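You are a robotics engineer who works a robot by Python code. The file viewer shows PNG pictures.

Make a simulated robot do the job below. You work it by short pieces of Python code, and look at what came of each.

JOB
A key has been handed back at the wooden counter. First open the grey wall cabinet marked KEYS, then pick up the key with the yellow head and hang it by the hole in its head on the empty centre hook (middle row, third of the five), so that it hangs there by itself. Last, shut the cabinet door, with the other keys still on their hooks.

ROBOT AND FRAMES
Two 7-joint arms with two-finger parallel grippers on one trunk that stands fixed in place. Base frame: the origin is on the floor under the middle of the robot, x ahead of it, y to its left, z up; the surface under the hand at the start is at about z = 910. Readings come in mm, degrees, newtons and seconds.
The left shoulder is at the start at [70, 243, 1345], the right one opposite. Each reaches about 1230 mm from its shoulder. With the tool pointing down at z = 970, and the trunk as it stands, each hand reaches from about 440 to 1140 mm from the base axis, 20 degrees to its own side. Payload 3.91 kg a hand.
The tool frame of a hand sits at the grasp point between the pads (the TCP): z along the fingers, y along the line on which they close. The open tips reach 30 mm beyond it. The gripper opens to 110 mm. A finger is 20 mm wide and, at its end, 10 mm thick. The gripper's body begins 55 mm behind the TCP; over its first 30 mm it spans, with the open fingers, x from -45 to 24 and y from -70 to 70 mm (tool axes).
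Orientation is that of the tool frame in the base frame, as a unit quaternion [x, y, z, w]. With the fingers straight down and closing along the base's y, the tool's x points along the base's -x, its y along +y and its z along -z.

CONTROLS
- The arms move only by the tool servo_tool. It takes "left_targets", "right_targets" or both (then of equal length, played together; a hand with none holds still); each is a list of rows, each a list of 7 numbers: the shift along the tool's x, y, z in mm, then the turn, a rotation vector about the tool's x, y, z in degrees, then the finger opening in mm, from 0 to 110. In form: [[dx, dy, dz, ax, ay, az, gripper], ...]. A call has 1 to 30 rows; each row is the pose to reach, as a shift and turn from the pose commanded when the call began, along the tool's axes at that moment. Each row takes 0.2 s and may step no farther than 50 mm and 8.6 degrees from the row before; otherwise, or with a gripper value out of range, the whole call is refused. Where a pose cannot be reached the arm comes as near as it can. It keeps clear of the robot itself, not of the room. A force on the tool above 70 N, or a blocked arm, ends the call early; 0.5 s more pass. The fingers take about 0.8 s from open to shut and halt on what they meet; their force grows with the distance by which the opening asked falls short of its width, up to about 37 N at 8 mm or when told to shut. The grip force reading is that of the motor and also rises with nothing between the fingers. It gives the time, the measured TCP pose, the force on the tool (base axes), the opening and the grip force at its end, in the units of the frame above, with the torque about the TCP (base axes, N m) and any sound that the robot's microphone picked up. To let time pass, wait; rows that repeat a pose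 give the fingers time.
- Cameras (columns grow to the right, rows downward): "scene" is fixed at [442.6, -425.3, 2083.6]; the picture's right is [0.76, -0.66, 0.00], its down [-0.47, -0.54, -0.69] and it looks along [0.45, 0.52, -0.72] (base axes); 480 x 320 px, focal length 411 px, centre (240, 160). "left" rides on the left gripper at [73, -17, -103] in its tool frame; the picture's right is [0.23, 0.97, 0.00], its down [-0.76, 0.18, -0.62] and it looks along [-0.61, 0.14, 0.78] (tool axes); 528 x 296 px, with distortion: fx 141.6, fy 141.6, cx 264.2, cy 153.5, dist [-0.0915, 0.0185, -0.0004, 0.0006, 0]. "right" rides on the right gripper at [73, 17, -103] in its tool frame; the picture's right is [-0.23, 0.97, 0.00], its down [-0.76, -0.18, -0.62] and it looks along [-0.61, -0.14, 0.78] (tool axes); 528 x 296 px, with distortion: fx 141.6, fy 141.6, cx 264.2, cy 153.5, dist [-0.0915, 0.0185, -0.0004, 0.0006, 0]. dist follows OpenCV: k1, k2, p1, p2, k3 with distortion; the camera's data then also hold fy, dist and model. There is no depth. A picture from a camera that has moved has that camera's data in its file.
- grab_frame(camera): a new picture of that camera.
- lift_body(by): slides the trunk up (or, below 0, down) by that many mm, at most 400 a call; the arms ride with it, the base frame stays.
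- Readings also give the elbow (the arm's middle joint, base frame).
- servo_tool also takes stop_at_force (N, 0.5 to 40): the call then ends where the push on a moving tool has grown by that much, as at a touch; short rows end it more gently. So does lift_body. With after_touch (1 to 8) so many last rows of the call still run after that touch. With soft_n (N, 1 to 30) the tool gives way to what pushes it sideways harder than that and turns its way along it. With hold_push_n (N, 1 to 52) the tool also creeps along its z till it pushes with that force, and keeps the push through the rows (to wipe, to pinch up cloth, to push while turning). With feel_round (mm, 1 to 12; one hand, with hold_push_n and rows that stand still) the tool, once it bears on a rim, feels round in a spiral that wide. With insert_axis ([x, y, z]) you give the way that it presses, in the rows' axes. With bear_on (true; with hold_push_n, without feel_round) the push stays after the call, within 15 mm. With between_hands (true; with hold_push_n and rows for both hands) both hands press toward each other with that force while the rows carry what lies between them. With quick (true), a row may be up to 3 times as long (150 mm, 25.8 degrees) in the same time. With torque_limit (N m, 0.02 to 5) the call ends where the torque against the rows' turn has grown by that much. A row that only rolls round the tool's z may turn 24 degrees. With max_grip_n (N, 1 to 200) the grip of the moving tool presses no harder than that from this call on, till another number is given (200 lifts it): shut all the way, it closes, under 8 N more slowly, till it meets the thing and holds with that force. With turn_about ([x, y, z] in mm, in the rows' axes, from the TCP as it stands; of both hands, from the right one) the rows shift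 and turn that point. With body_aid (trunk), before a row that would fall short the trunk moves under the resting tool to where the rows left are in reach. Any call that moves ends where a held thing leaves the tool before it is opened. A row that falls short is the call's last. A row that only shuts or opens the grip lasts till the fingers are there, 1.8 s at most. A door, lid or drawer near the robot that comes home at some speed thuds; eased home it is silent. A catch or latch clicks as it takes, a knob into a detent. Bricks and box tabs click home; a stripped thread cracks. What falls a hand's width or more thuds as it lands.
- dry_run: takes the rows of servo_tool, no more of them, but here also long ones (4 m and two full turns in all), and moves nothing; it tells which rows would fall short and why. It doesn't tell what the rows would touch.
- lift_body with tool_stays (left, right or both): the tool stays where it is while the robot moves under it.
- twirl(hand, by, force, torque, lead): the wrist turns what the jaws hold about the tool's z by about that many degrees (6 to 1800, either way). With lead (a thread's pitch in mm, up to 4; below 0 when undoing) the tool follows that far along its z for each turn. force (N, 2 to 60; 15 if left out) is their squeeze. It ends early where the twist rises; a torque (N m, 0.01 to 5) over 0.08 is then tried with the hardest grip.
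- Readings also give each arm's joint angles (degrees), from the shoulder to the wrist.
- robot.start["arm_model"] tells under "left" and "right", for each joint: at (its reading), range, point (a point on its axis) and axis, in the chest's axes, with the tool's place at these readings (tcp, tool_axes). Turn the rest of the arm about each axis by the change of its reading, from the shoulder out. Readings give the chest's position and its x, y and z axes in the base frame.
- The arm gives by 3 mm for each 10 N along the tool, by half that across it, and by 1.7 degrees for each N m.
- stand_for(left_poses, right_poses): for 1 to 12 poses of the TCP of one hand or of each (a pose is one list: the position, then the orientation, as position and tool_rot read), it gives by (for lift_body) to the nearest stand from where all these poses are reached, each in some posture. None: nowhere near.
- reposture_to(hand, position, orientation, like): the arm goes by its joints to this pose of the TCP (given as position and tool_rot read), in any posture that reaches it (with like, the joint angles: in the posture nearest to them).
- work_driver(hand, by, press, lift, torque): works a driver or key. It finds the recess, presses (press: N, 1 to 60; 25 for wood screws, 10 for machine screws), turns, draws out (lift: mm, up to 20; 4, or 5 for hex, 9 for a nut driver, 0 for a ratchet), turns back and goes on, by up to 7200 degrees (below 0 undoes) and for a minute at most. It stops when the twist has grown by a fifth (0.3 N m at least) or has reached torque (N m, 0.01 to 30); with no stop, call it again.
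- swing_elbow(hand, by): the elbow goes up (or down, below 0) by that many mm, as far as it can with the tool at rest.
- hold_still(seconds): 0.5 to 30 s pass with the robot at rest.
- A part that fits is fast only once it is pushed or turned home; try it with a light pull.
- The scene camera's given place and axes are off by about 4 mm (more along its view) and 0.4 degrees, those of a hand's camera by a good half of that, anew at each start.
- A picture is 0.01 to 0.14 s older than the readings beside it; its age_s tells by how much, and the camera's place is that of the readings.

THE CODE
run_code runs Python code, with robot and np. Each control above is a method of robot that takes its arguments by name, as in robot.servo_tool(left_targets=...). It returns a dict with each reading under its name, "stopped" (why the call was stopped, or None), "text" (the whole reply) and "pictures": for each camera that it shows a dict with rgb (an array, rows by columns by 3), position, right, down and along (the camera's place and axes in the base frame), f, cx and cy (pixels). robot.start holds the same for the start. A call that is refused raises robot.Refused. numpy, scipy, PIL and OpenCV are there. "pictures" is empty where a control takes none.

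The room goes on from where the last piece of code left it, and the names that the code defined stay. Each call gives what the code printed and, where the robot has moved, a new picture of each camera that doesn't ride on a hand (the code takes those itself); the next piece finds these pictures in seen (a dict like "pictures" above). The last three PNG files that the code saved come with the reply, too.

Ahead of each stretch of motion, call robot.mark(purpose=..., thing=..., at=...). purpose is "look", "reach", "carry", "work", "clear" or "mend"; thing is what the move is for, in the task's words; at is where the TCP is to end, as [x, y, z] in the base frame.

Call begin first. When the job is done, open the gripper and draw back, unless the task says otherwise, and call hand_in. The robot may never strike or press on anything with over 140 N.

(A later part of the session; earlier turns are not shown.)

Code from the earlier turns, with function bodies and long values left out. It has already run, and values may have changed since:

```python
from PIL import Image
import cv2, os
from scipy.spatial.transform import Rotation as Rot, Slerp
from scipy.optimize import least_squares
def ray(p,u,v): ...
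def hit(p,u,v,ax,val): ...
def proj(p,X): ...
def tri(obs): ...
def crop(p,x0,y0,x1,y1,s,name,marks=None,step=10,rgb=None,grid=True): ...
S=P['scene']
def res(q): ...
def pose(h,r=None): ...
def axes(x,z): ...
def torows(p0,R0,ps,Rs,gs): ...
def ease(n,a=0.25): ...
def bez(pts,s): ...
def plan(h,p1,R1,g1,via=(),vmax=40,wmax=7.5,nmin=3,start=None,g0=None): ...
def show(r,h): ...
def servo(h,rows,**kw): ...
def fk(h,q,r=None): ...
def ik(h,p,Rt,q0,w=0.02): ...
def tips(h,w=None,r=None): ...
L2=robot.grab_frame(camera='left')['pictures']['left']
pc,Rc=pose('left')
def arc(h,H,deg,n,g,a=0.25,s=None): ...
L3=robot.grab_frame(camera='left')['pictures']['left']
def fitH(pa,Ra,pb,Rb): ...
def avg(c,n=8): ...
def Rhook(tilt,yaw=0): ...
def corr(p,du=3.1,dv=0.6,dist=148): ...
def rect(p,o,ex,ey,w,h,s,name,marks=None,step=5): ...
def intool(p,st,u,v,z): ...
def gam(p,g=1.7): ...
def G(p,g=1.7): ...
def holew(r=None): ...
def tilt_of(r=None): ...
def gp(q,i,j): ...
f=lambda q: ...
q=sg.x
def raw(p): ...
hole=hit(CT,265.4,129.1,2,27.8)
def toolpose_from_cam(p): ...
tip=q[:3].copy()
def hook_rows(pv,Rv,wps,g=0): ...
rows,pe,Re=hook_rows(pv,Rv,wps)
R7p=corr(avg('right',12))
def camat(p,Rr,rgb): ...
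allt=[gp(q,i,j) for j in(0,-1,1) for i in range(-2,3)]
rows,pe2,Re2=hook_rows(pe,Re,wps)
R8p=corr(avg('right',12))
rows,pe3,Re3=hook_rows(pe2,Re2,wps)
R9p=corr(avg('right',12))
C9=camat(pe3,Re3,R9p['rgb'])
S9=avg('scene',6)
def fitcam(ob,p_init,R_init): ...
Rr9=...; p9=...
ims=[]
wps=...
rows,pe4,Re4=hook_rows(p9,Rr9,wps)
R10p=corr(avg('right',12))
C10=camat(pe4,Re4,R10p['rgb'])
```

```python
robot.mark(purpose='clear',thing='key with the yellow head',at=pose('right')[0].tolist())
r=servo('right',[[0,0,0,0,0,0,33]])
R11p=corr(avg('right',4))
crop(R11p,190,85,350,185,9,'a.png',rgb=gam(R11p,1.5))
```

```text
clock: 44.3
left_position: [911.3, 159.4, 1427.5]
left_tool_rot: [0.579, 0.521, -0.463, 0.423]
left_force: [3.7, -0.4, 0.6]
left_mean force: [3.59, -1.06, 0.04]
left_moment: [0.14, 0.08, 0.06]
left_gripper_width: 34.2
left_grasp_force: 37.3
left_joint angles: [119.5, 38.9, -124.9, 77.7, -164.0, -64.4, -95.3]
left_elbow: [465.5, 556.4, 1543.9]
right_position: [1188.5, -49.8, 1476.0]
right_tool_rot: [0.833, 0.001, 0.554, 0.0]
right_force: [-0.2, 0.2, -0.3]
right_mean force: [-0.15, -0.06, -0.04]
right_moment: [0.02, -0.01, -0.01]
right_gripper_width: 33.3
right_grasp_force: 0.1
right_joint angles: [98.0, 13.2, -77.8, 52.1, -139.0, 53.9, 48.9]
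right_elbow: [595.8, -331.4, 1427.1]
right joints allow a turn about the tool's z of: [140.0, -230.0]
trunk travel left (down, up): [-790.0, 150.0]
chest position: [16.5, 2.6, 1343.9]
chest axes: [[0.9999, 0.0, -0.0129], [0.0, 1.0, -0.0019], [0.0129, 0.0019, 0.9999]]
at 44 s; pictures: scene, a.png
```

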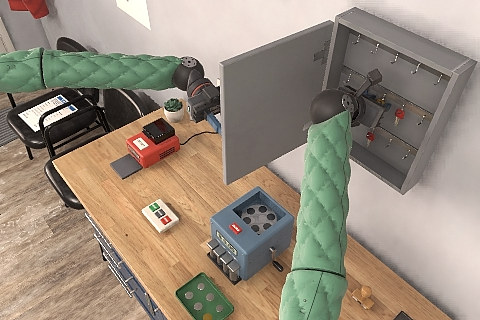

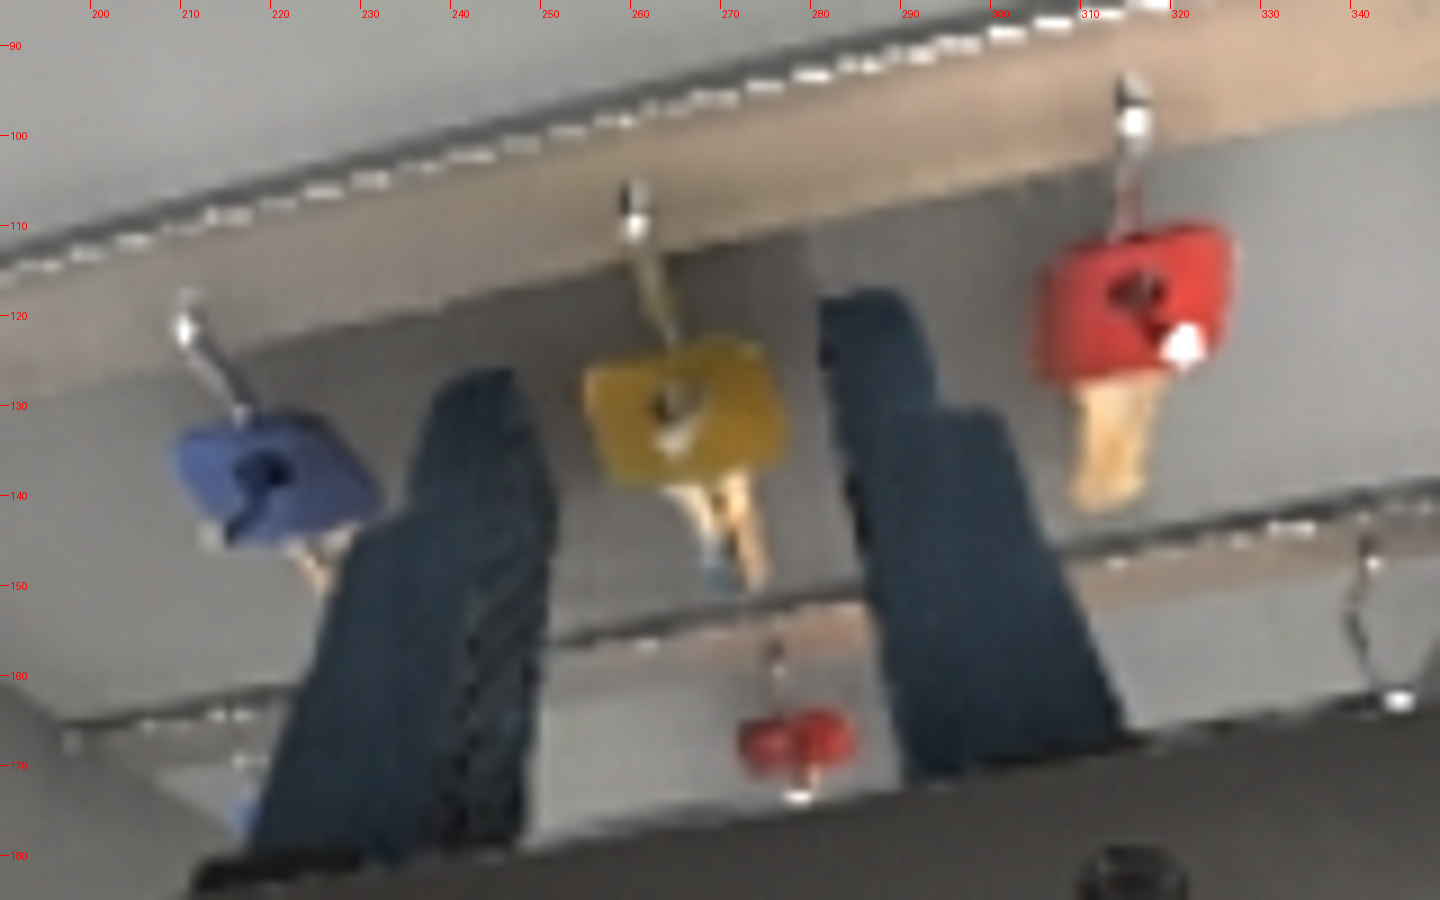

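```python
p0,R0=pose('right'); pe5=np.array([830,-350,1480.])
rows=plan('right',pe5,R0,33,via=[p0+[-150,0,15],p0+[-280,-60,15]],vmax=42)
dist=np.array([np.linalg.norm(w[:3]) for w in rows])
for w,dd in zip(rows,dist): w[6]=float(np.interp(dd,[110,330],[33,110]))
print(np.array([p0+R0.apply(w[:3]) for w in rows])[:6])
d=robot.dry_run(right_targets=rows)['text']; print(len(rows),d)
if d.startswith('every'):
    robot.mark(purpose='clear',thing='key with the yellow head',at=pe5.tolist())
    r=servo('right',rows)
    S12=avg('scene',6); crop(S12,325,20,465,200,7,'a.png')
```

```text
[[1185.02  -49.81 1476.35]
 [1174.94  -49.97 1477.32]
 [1158.39  -50.66 1478.84]
 [1135.59  -52.58 1480.75]
 [1107.13  -56.79 1482.84]
 [1077.74  -63.62 1484.64]]
19 every row is in reach
clock: 49.4
left_position: [910.3, 157.7, 1426.7]
left_tool_rot: [0.576, 0.524, -0.461, 0.426]
left_force: [0.0, 2.3, -0.1]
left_moment: [0.11, 0.02, 0.31]
left_gripper_width: 34.2
left_grasp_force: 37.3
left_joint angles: [119.3, 38.8, -124.9, 77.3, -163.9, -64.2, -95.2]
left_elbow: [462.4, 559.1, 1540.9]
right_position: [829.8, -349.4, 1476.7]
right_tool_rot: [0.831, 0.001, 0.556, 0.001]
right_force: [-0.1, 0.7, -0.2]
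right_moment: [0.0, -0.02, 0.01]
right_gripper_width: 109.1
right_grasp_force: 0.0
right_joint angles: [95.9, 63.5, -72.1, 115.8, -132.2, 67.9, 56.3]
right_elbow: [341.6, -709.6, 1383.8]
right joints allow a turn about the tool's z of: [160.0, -240.0]
trunk travel left (down, up): [-790.0, 150.0]
chest position: [14.3, -1.0, 1342.2]
chest axes: [[0.9999, -0.0001, -0.0101], [0.0001, 1.0, 0.0006], [0.0101, -0.0006, 0.9999]]
at 49 s; pictures: scene, a.png
```

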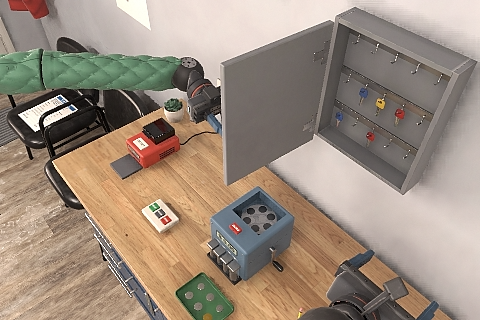

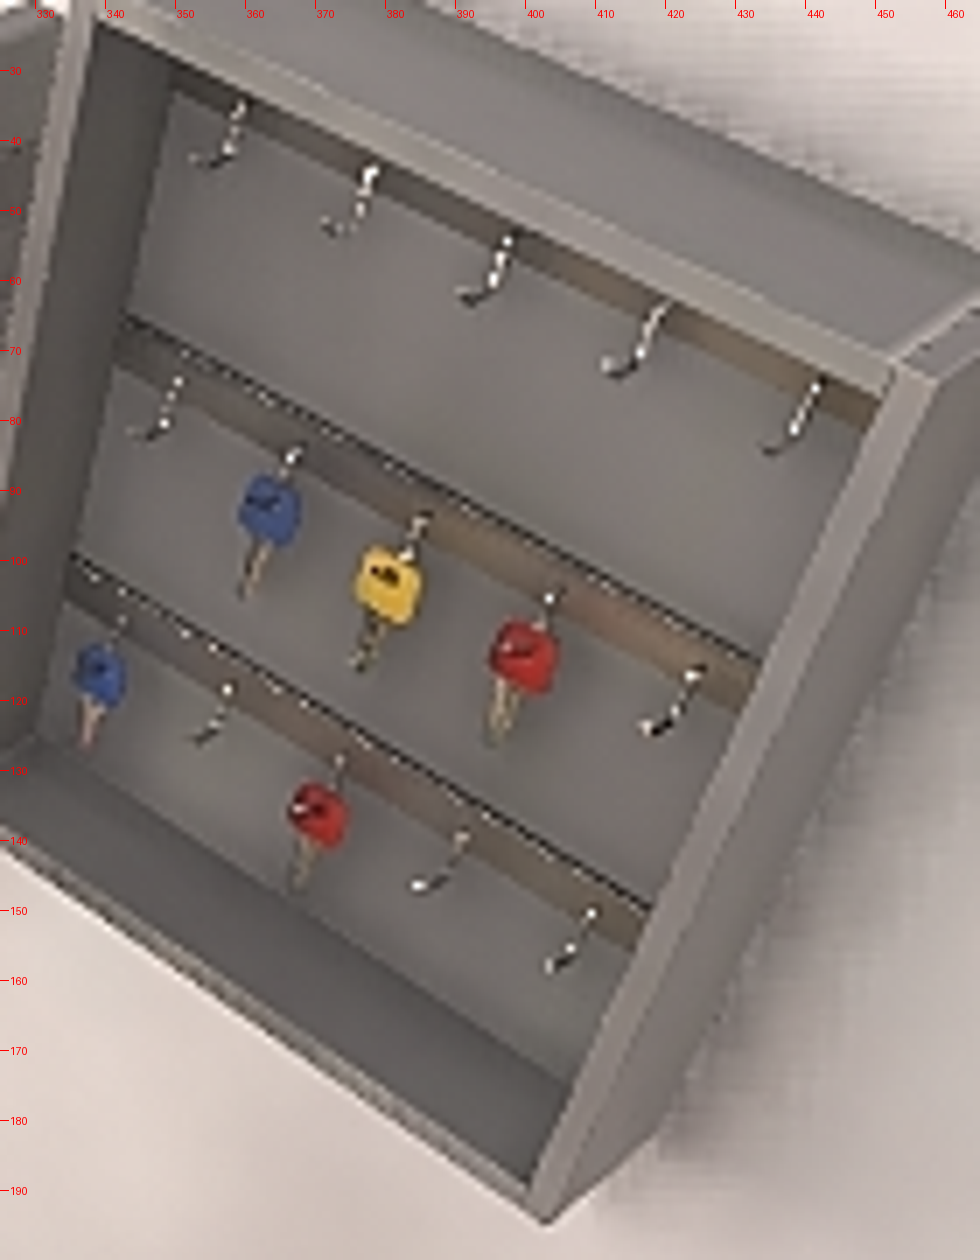

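```python
H=np.array([1157.5,97.4,1424.])
def door_angle():
    a=pc[:2]-H[:2]; b=pose('left')[0][:2]-H[:2]
    return -np.degrees(np.arctan2(a[0]*b[1]-a[1]*b[0],a@b))
a0=door_angle(); print(a0)
rows,e=arc('left',H,-(a0-6),26,0,a=0.25)
d=robot.dry_run(left_targets=rows)['text']; print(d,e)
if d.startswith('every'):
    robot.mark(purpose='work',thing='door of the KEYS cabinet',at=e.tolist())
    r=servo('left',rows,soft_n=8); print(door_angle(),np.degrees((pose('left')[1]*Rc.inv()).as_rotvec()))
```

```text
95.87920504865184
every row is in reach [1096.68 -149.67 1426.7 ]
clock: 54.9
left_position: [1101.4, -150.8, 1426.6]
left_tool_rot: [0.035, 0.778, -0.024, 0.627]
left_force: [-3.9, -10.0, 0.4]
left_moment: [0.04, 0.03, 0.77]
left_gripper_width: 34.1
left_grasp_force: 37.2
left_joint angles: [113.2, 3.9, -115.6, 64.3, -141.3, 46.6, -88.0]
left_elbow: [575.3, 248.0, 1543.5]
right_position: [828.3, -348.2, 1477.5]
right_tool_rot: [0.831, 0.0, 0.556, 0.002]
right_force: [0.0, 0.4, 0.3]
right_moment: [0.02, -0.02, 0.02]
right_gripper_width: 109.1
right_grasp_force: 0.1
right_joint angles: [96.0, 62.9, -72.1, 116.0, -132.5, 68.7, 56.6]
right_elbow: [344.9, -711.6, 1384.5]
left joints allow a turn about the tool's z of: [100.0, -290.0]
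trunk travel left (down, up): [-790.0, 150.0]
chest position: [13.0, -7.8, 1341.9]
chest axes: [[0.9999, 0.0003, -0.0101], [-0.0002, 1.0, 0.0055], [0.0101, -0.0055, 0.9999]]
4.907043540326489 [-0.02 -0.79 -5.14]
at 55 s; pictures: scene
```

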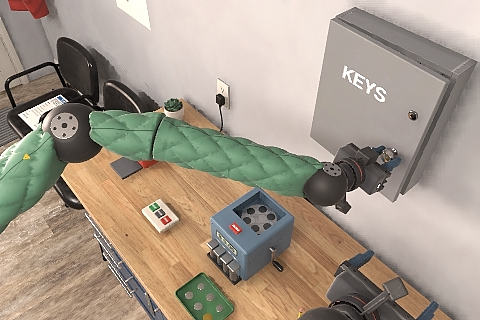

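```python
a0=door_angle(); p0,R0=pose('left')
angs=[3.9,2.9,2.0,1.3,0.8,0.4,0.1,-0.2,-0.5,-0.8,-1.1]
Qs=[Rot.from_euler('z',a0-a,degrees=True) for a in angs]
ps=[H+Q.apply(p0-H)+[0,-min(1.6,0.5*(i+1)),0] for i,Q in enumerate(Qs)]
rows=torows(p0,R0,ps,[Q*R0 for Q in Qs],[0]*len(ps))
robot.mark(purpose='work',thing='door of the KEYS cabinet',at=pc.tolist())
r=servo('left',rows,stop_at_force=10); print(door_angle(),pc)
```

```text
clock: 57.1
left_position: [1119.5, -153.6, 1426.2]
left_tool_rot: [0.01, 0.778, -0.004, 0.628]
left_force: [-2.0, -1.6, 0.4]
left_moment: [0.06, -0.1, 0.33]
left_gripper_width: 34.2
left_grasp_force: 37.3
left_joint angles: [112.1, 0.9, -116.0, 58.8, -139.7, 48.4, -88.9]
left_elbow: [575.3, 217.2, 1528.6]
right_position: [829.1, -349.8, 1476.1]
right_tool_rot: [0.831, 0.0, 0.556, 0.002]
right_force: [-1.1, 0.4, 0.2]
right_moment: [0.02, -0.01, 0.0]
right_gripper_width: 109.1
right_grasp_force: 0.0
right_joint angles: [95.9, 63.1, -72.0, 116.0, -132.4, 68.5, 56.5]
right_elbow: [344.8, -708.2, 1382.7]
left joints allow a turn about the tool's z of: [100.0, -280.0]
trunk travel left (down, up): [-788.0, 152.0]
chest position: [14.3, -6.2, 1342.5]
chest axes: [[0.9999, -0.0001, -0.0102], [0.0002, 1.0, 0.0046], [0.0102, -0.0046, 0.9999]]
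heard: click
stopped in row 8 (left hand): the force on the tool changed by as much as was asked; the commanded pose now lies on the row's line, as far along as the tool got
0.7795293599799286 [1123.  -153.5 1426.2]
at 57 s; pictures: scene
```

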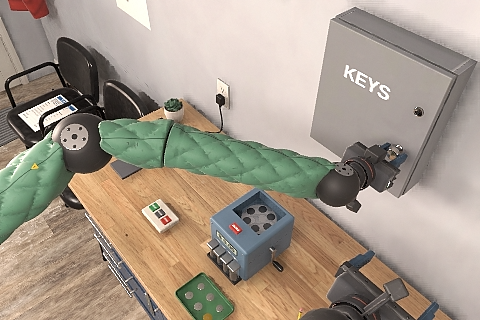

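```python
S13=avg('scene',8); L13=avg('left',6)
def side(ps,box,s,name):
    ims=[]
    for c in ps:
        crop(c,*box,s,'t.png',step=10); ims.append(np.array(Image.open('t.png')))
    Image.fromarray(np.hstack(ims)).save(name); os.remove('t.png')
side([S,S13],(425,55,478,120),14,'a.png')
side([L2,L3,L13],(205,90,305,180),5,'b.png')
def shift(a,b,box):
    x0,y0,x1,y1=box; A=cv2.cvtColor(a['rgb'],cv2.COLOR_RGB2GRAY).astype(np.float32)[y0:y1,x0:x1];B=cv2.cvtColor(b['rgb'],cv2.COLOR_RGB2GRAY).astype(np.float32)[y0:y1,x0:x1]
    return cv2.findTransformECC(A,B,np.eye(2,3,dtype=np.float32),cv2.MOTION_TRANSLATION,(3,100,1e-6),None,3)[1][:,2]
print('KEYS',shift(S,S13,(338,60,396,105)),'socket',shift(S,S13,(210,75,236,112)))
X=hit(S,367,83,0,1160); print('px per degree',proj(S,H+Rot.from_euler('z',-1,degrees=True).apply(X-H))-proj(S,X))
```

```text
KEYS [-0.02  0.04] socket [0.04 0.05]
px per degree [-0.62  0.4 ]
at 57 s; pictures: a.png, b.png
```

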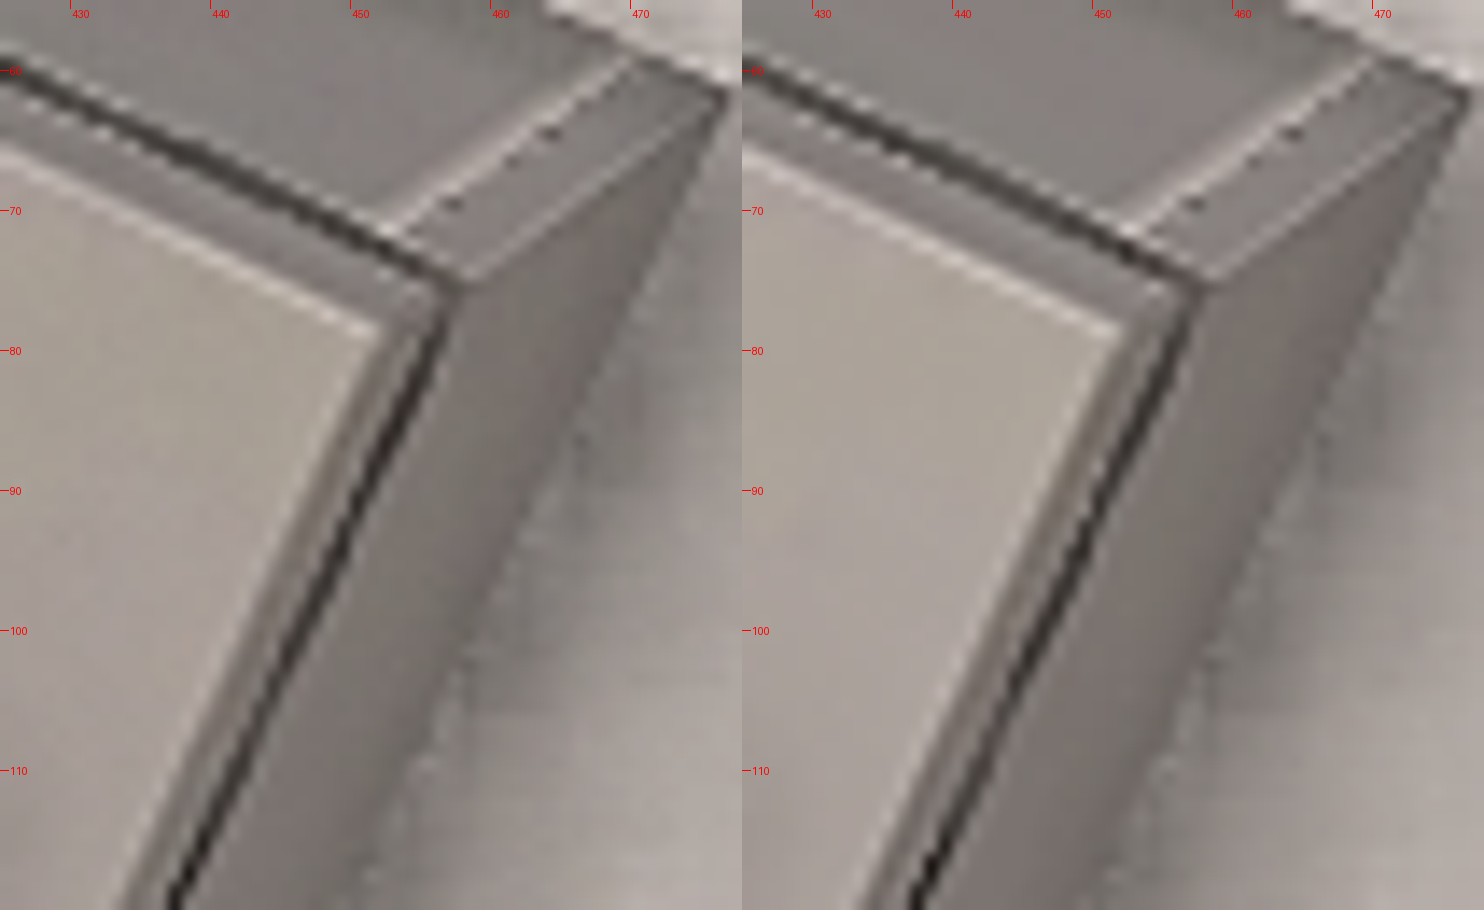

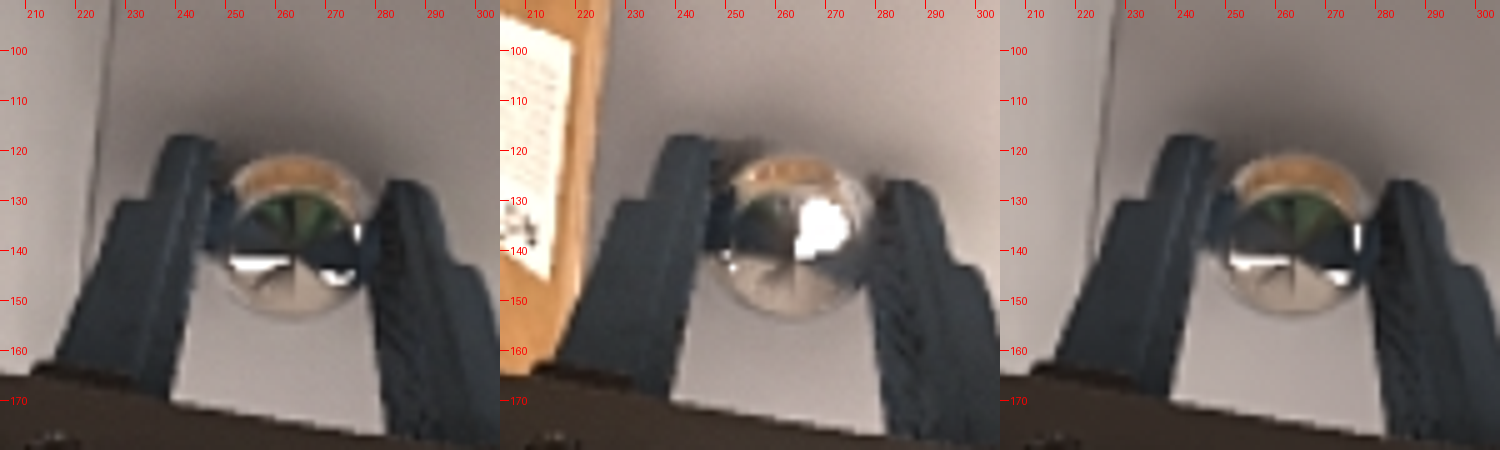

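```python
p0,R0=pose('left'); pe6=np.array([930,-70,1465.])
rows=plan('left',pe6,R0,110,via=[p0+[-130,0,25]],vmax=35,g0=70)
rows=[[0,0,0,0,0,0,60]]+rows
d=robot.dry_run(left_targets=rows)['text']; print(d)
if d.startswith('every'):
    robot.mark(purpose='clear',thing='door of the KEYS cabinet',at=pe6.tolist())
    r=servo('left',rows)
    S14=avg('scene',6); print('KEYS',shift(S,S14,(338,60,396,105)),'corner',shift(S,S14,(385,170,415,205)))
    crop(S14,0,0,480,320,3,'a.png',grid=False)
```

```text
every row is in reach
clock: 60.0
left_position: [932.5, -69.2, 1464.5]
left_tool_rot: [0.014, 0.777, -0.005, 0.63]
left_force: [-0.9, 0.1, 0.0]
left_moment: [0.05, 0.0, -0.04]
left_gripper_width: 108.2
left_grasp_force: 0.1
left_joint angles: [124.1, 18.0, -115.5, 96.8, -143.1, 63.8, -78.9]
left_elbow: [514.0, 376.6, 1626.9]
right_position: [829.7, -350.1, 1476.4]
right_tool_rot: [0.831, 0.0, 0.556, 0.001]
right_force: [0.0, -0.7, 0.1]
right_moment: [-0.01, 0.0, -0.01]
right_gripper_width: 109.1
right_grasp_force: 0.0
right_joint angles: [95.9, 63.2, -72.0, 115.8, -132.2, 68.3, 56.3]
right_elbow: [342.9, -710.6, 1384.2]
left joints allow a turn about the tool's z of: [120.0, -280.0]
trunk travel left (down, up): [-788.0, 152.0]
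chest position: [12.6, -3.6, 1340.9]
chest axes: [[1.0, 0.0002, -0.0099], [-0.0001, 1.0, 0.0033], [0.0099, -0.0033, 0.9999]]
KEYS [0.02 0.02] corner [-0.    0.09]
at 60 s; pictures: scene, a.png
```

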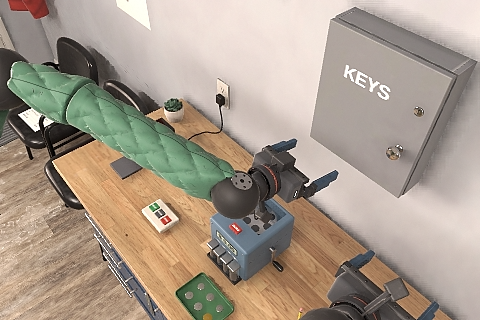

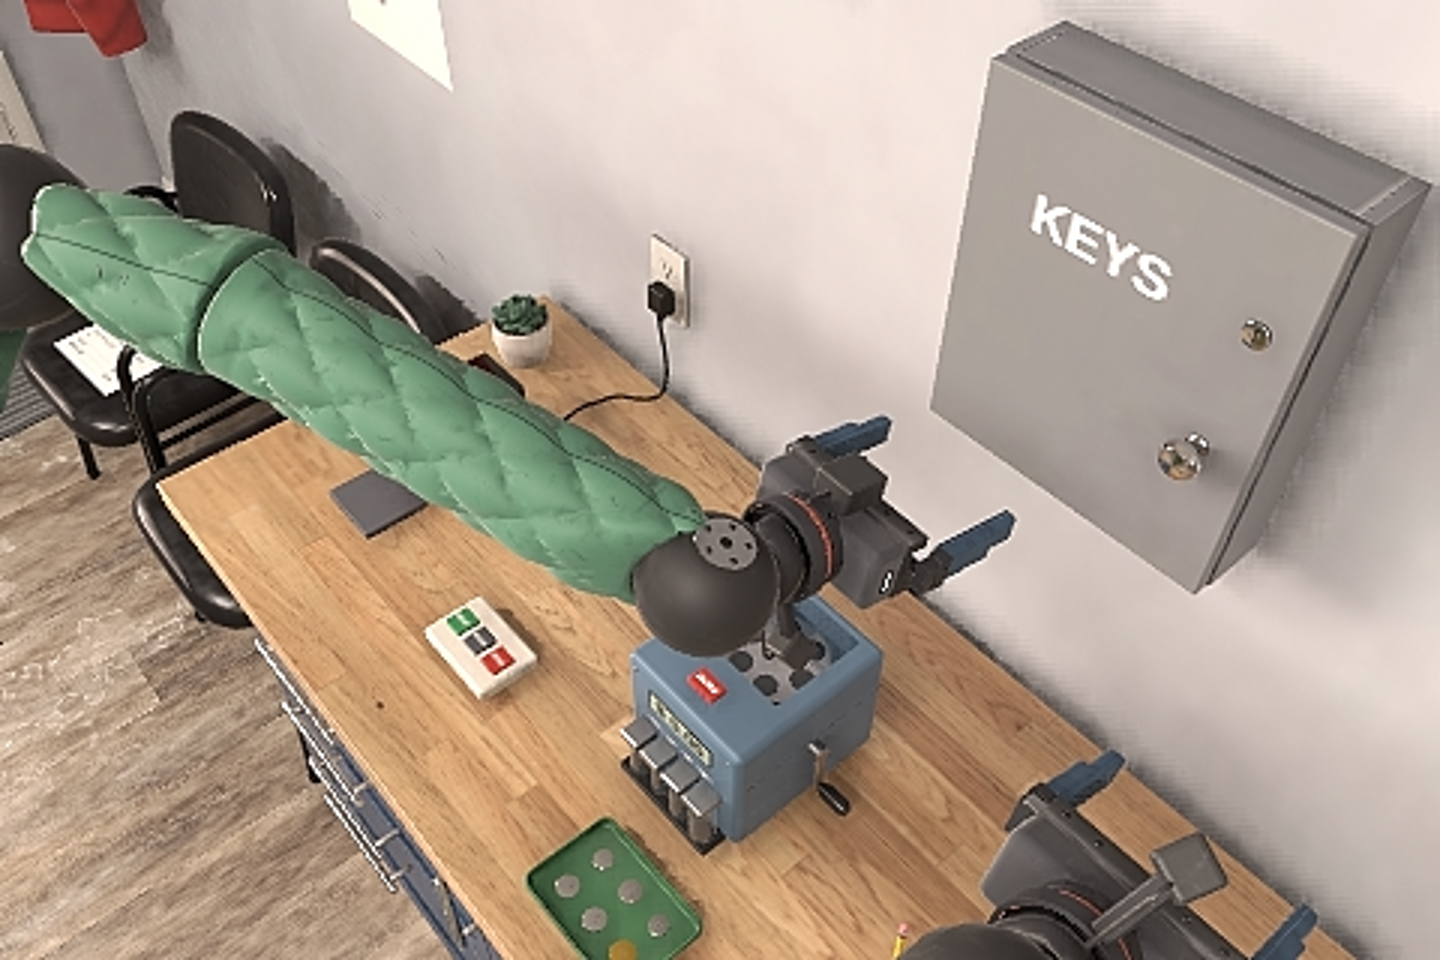

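Request:
hand_in()

```text
Handed in.
```

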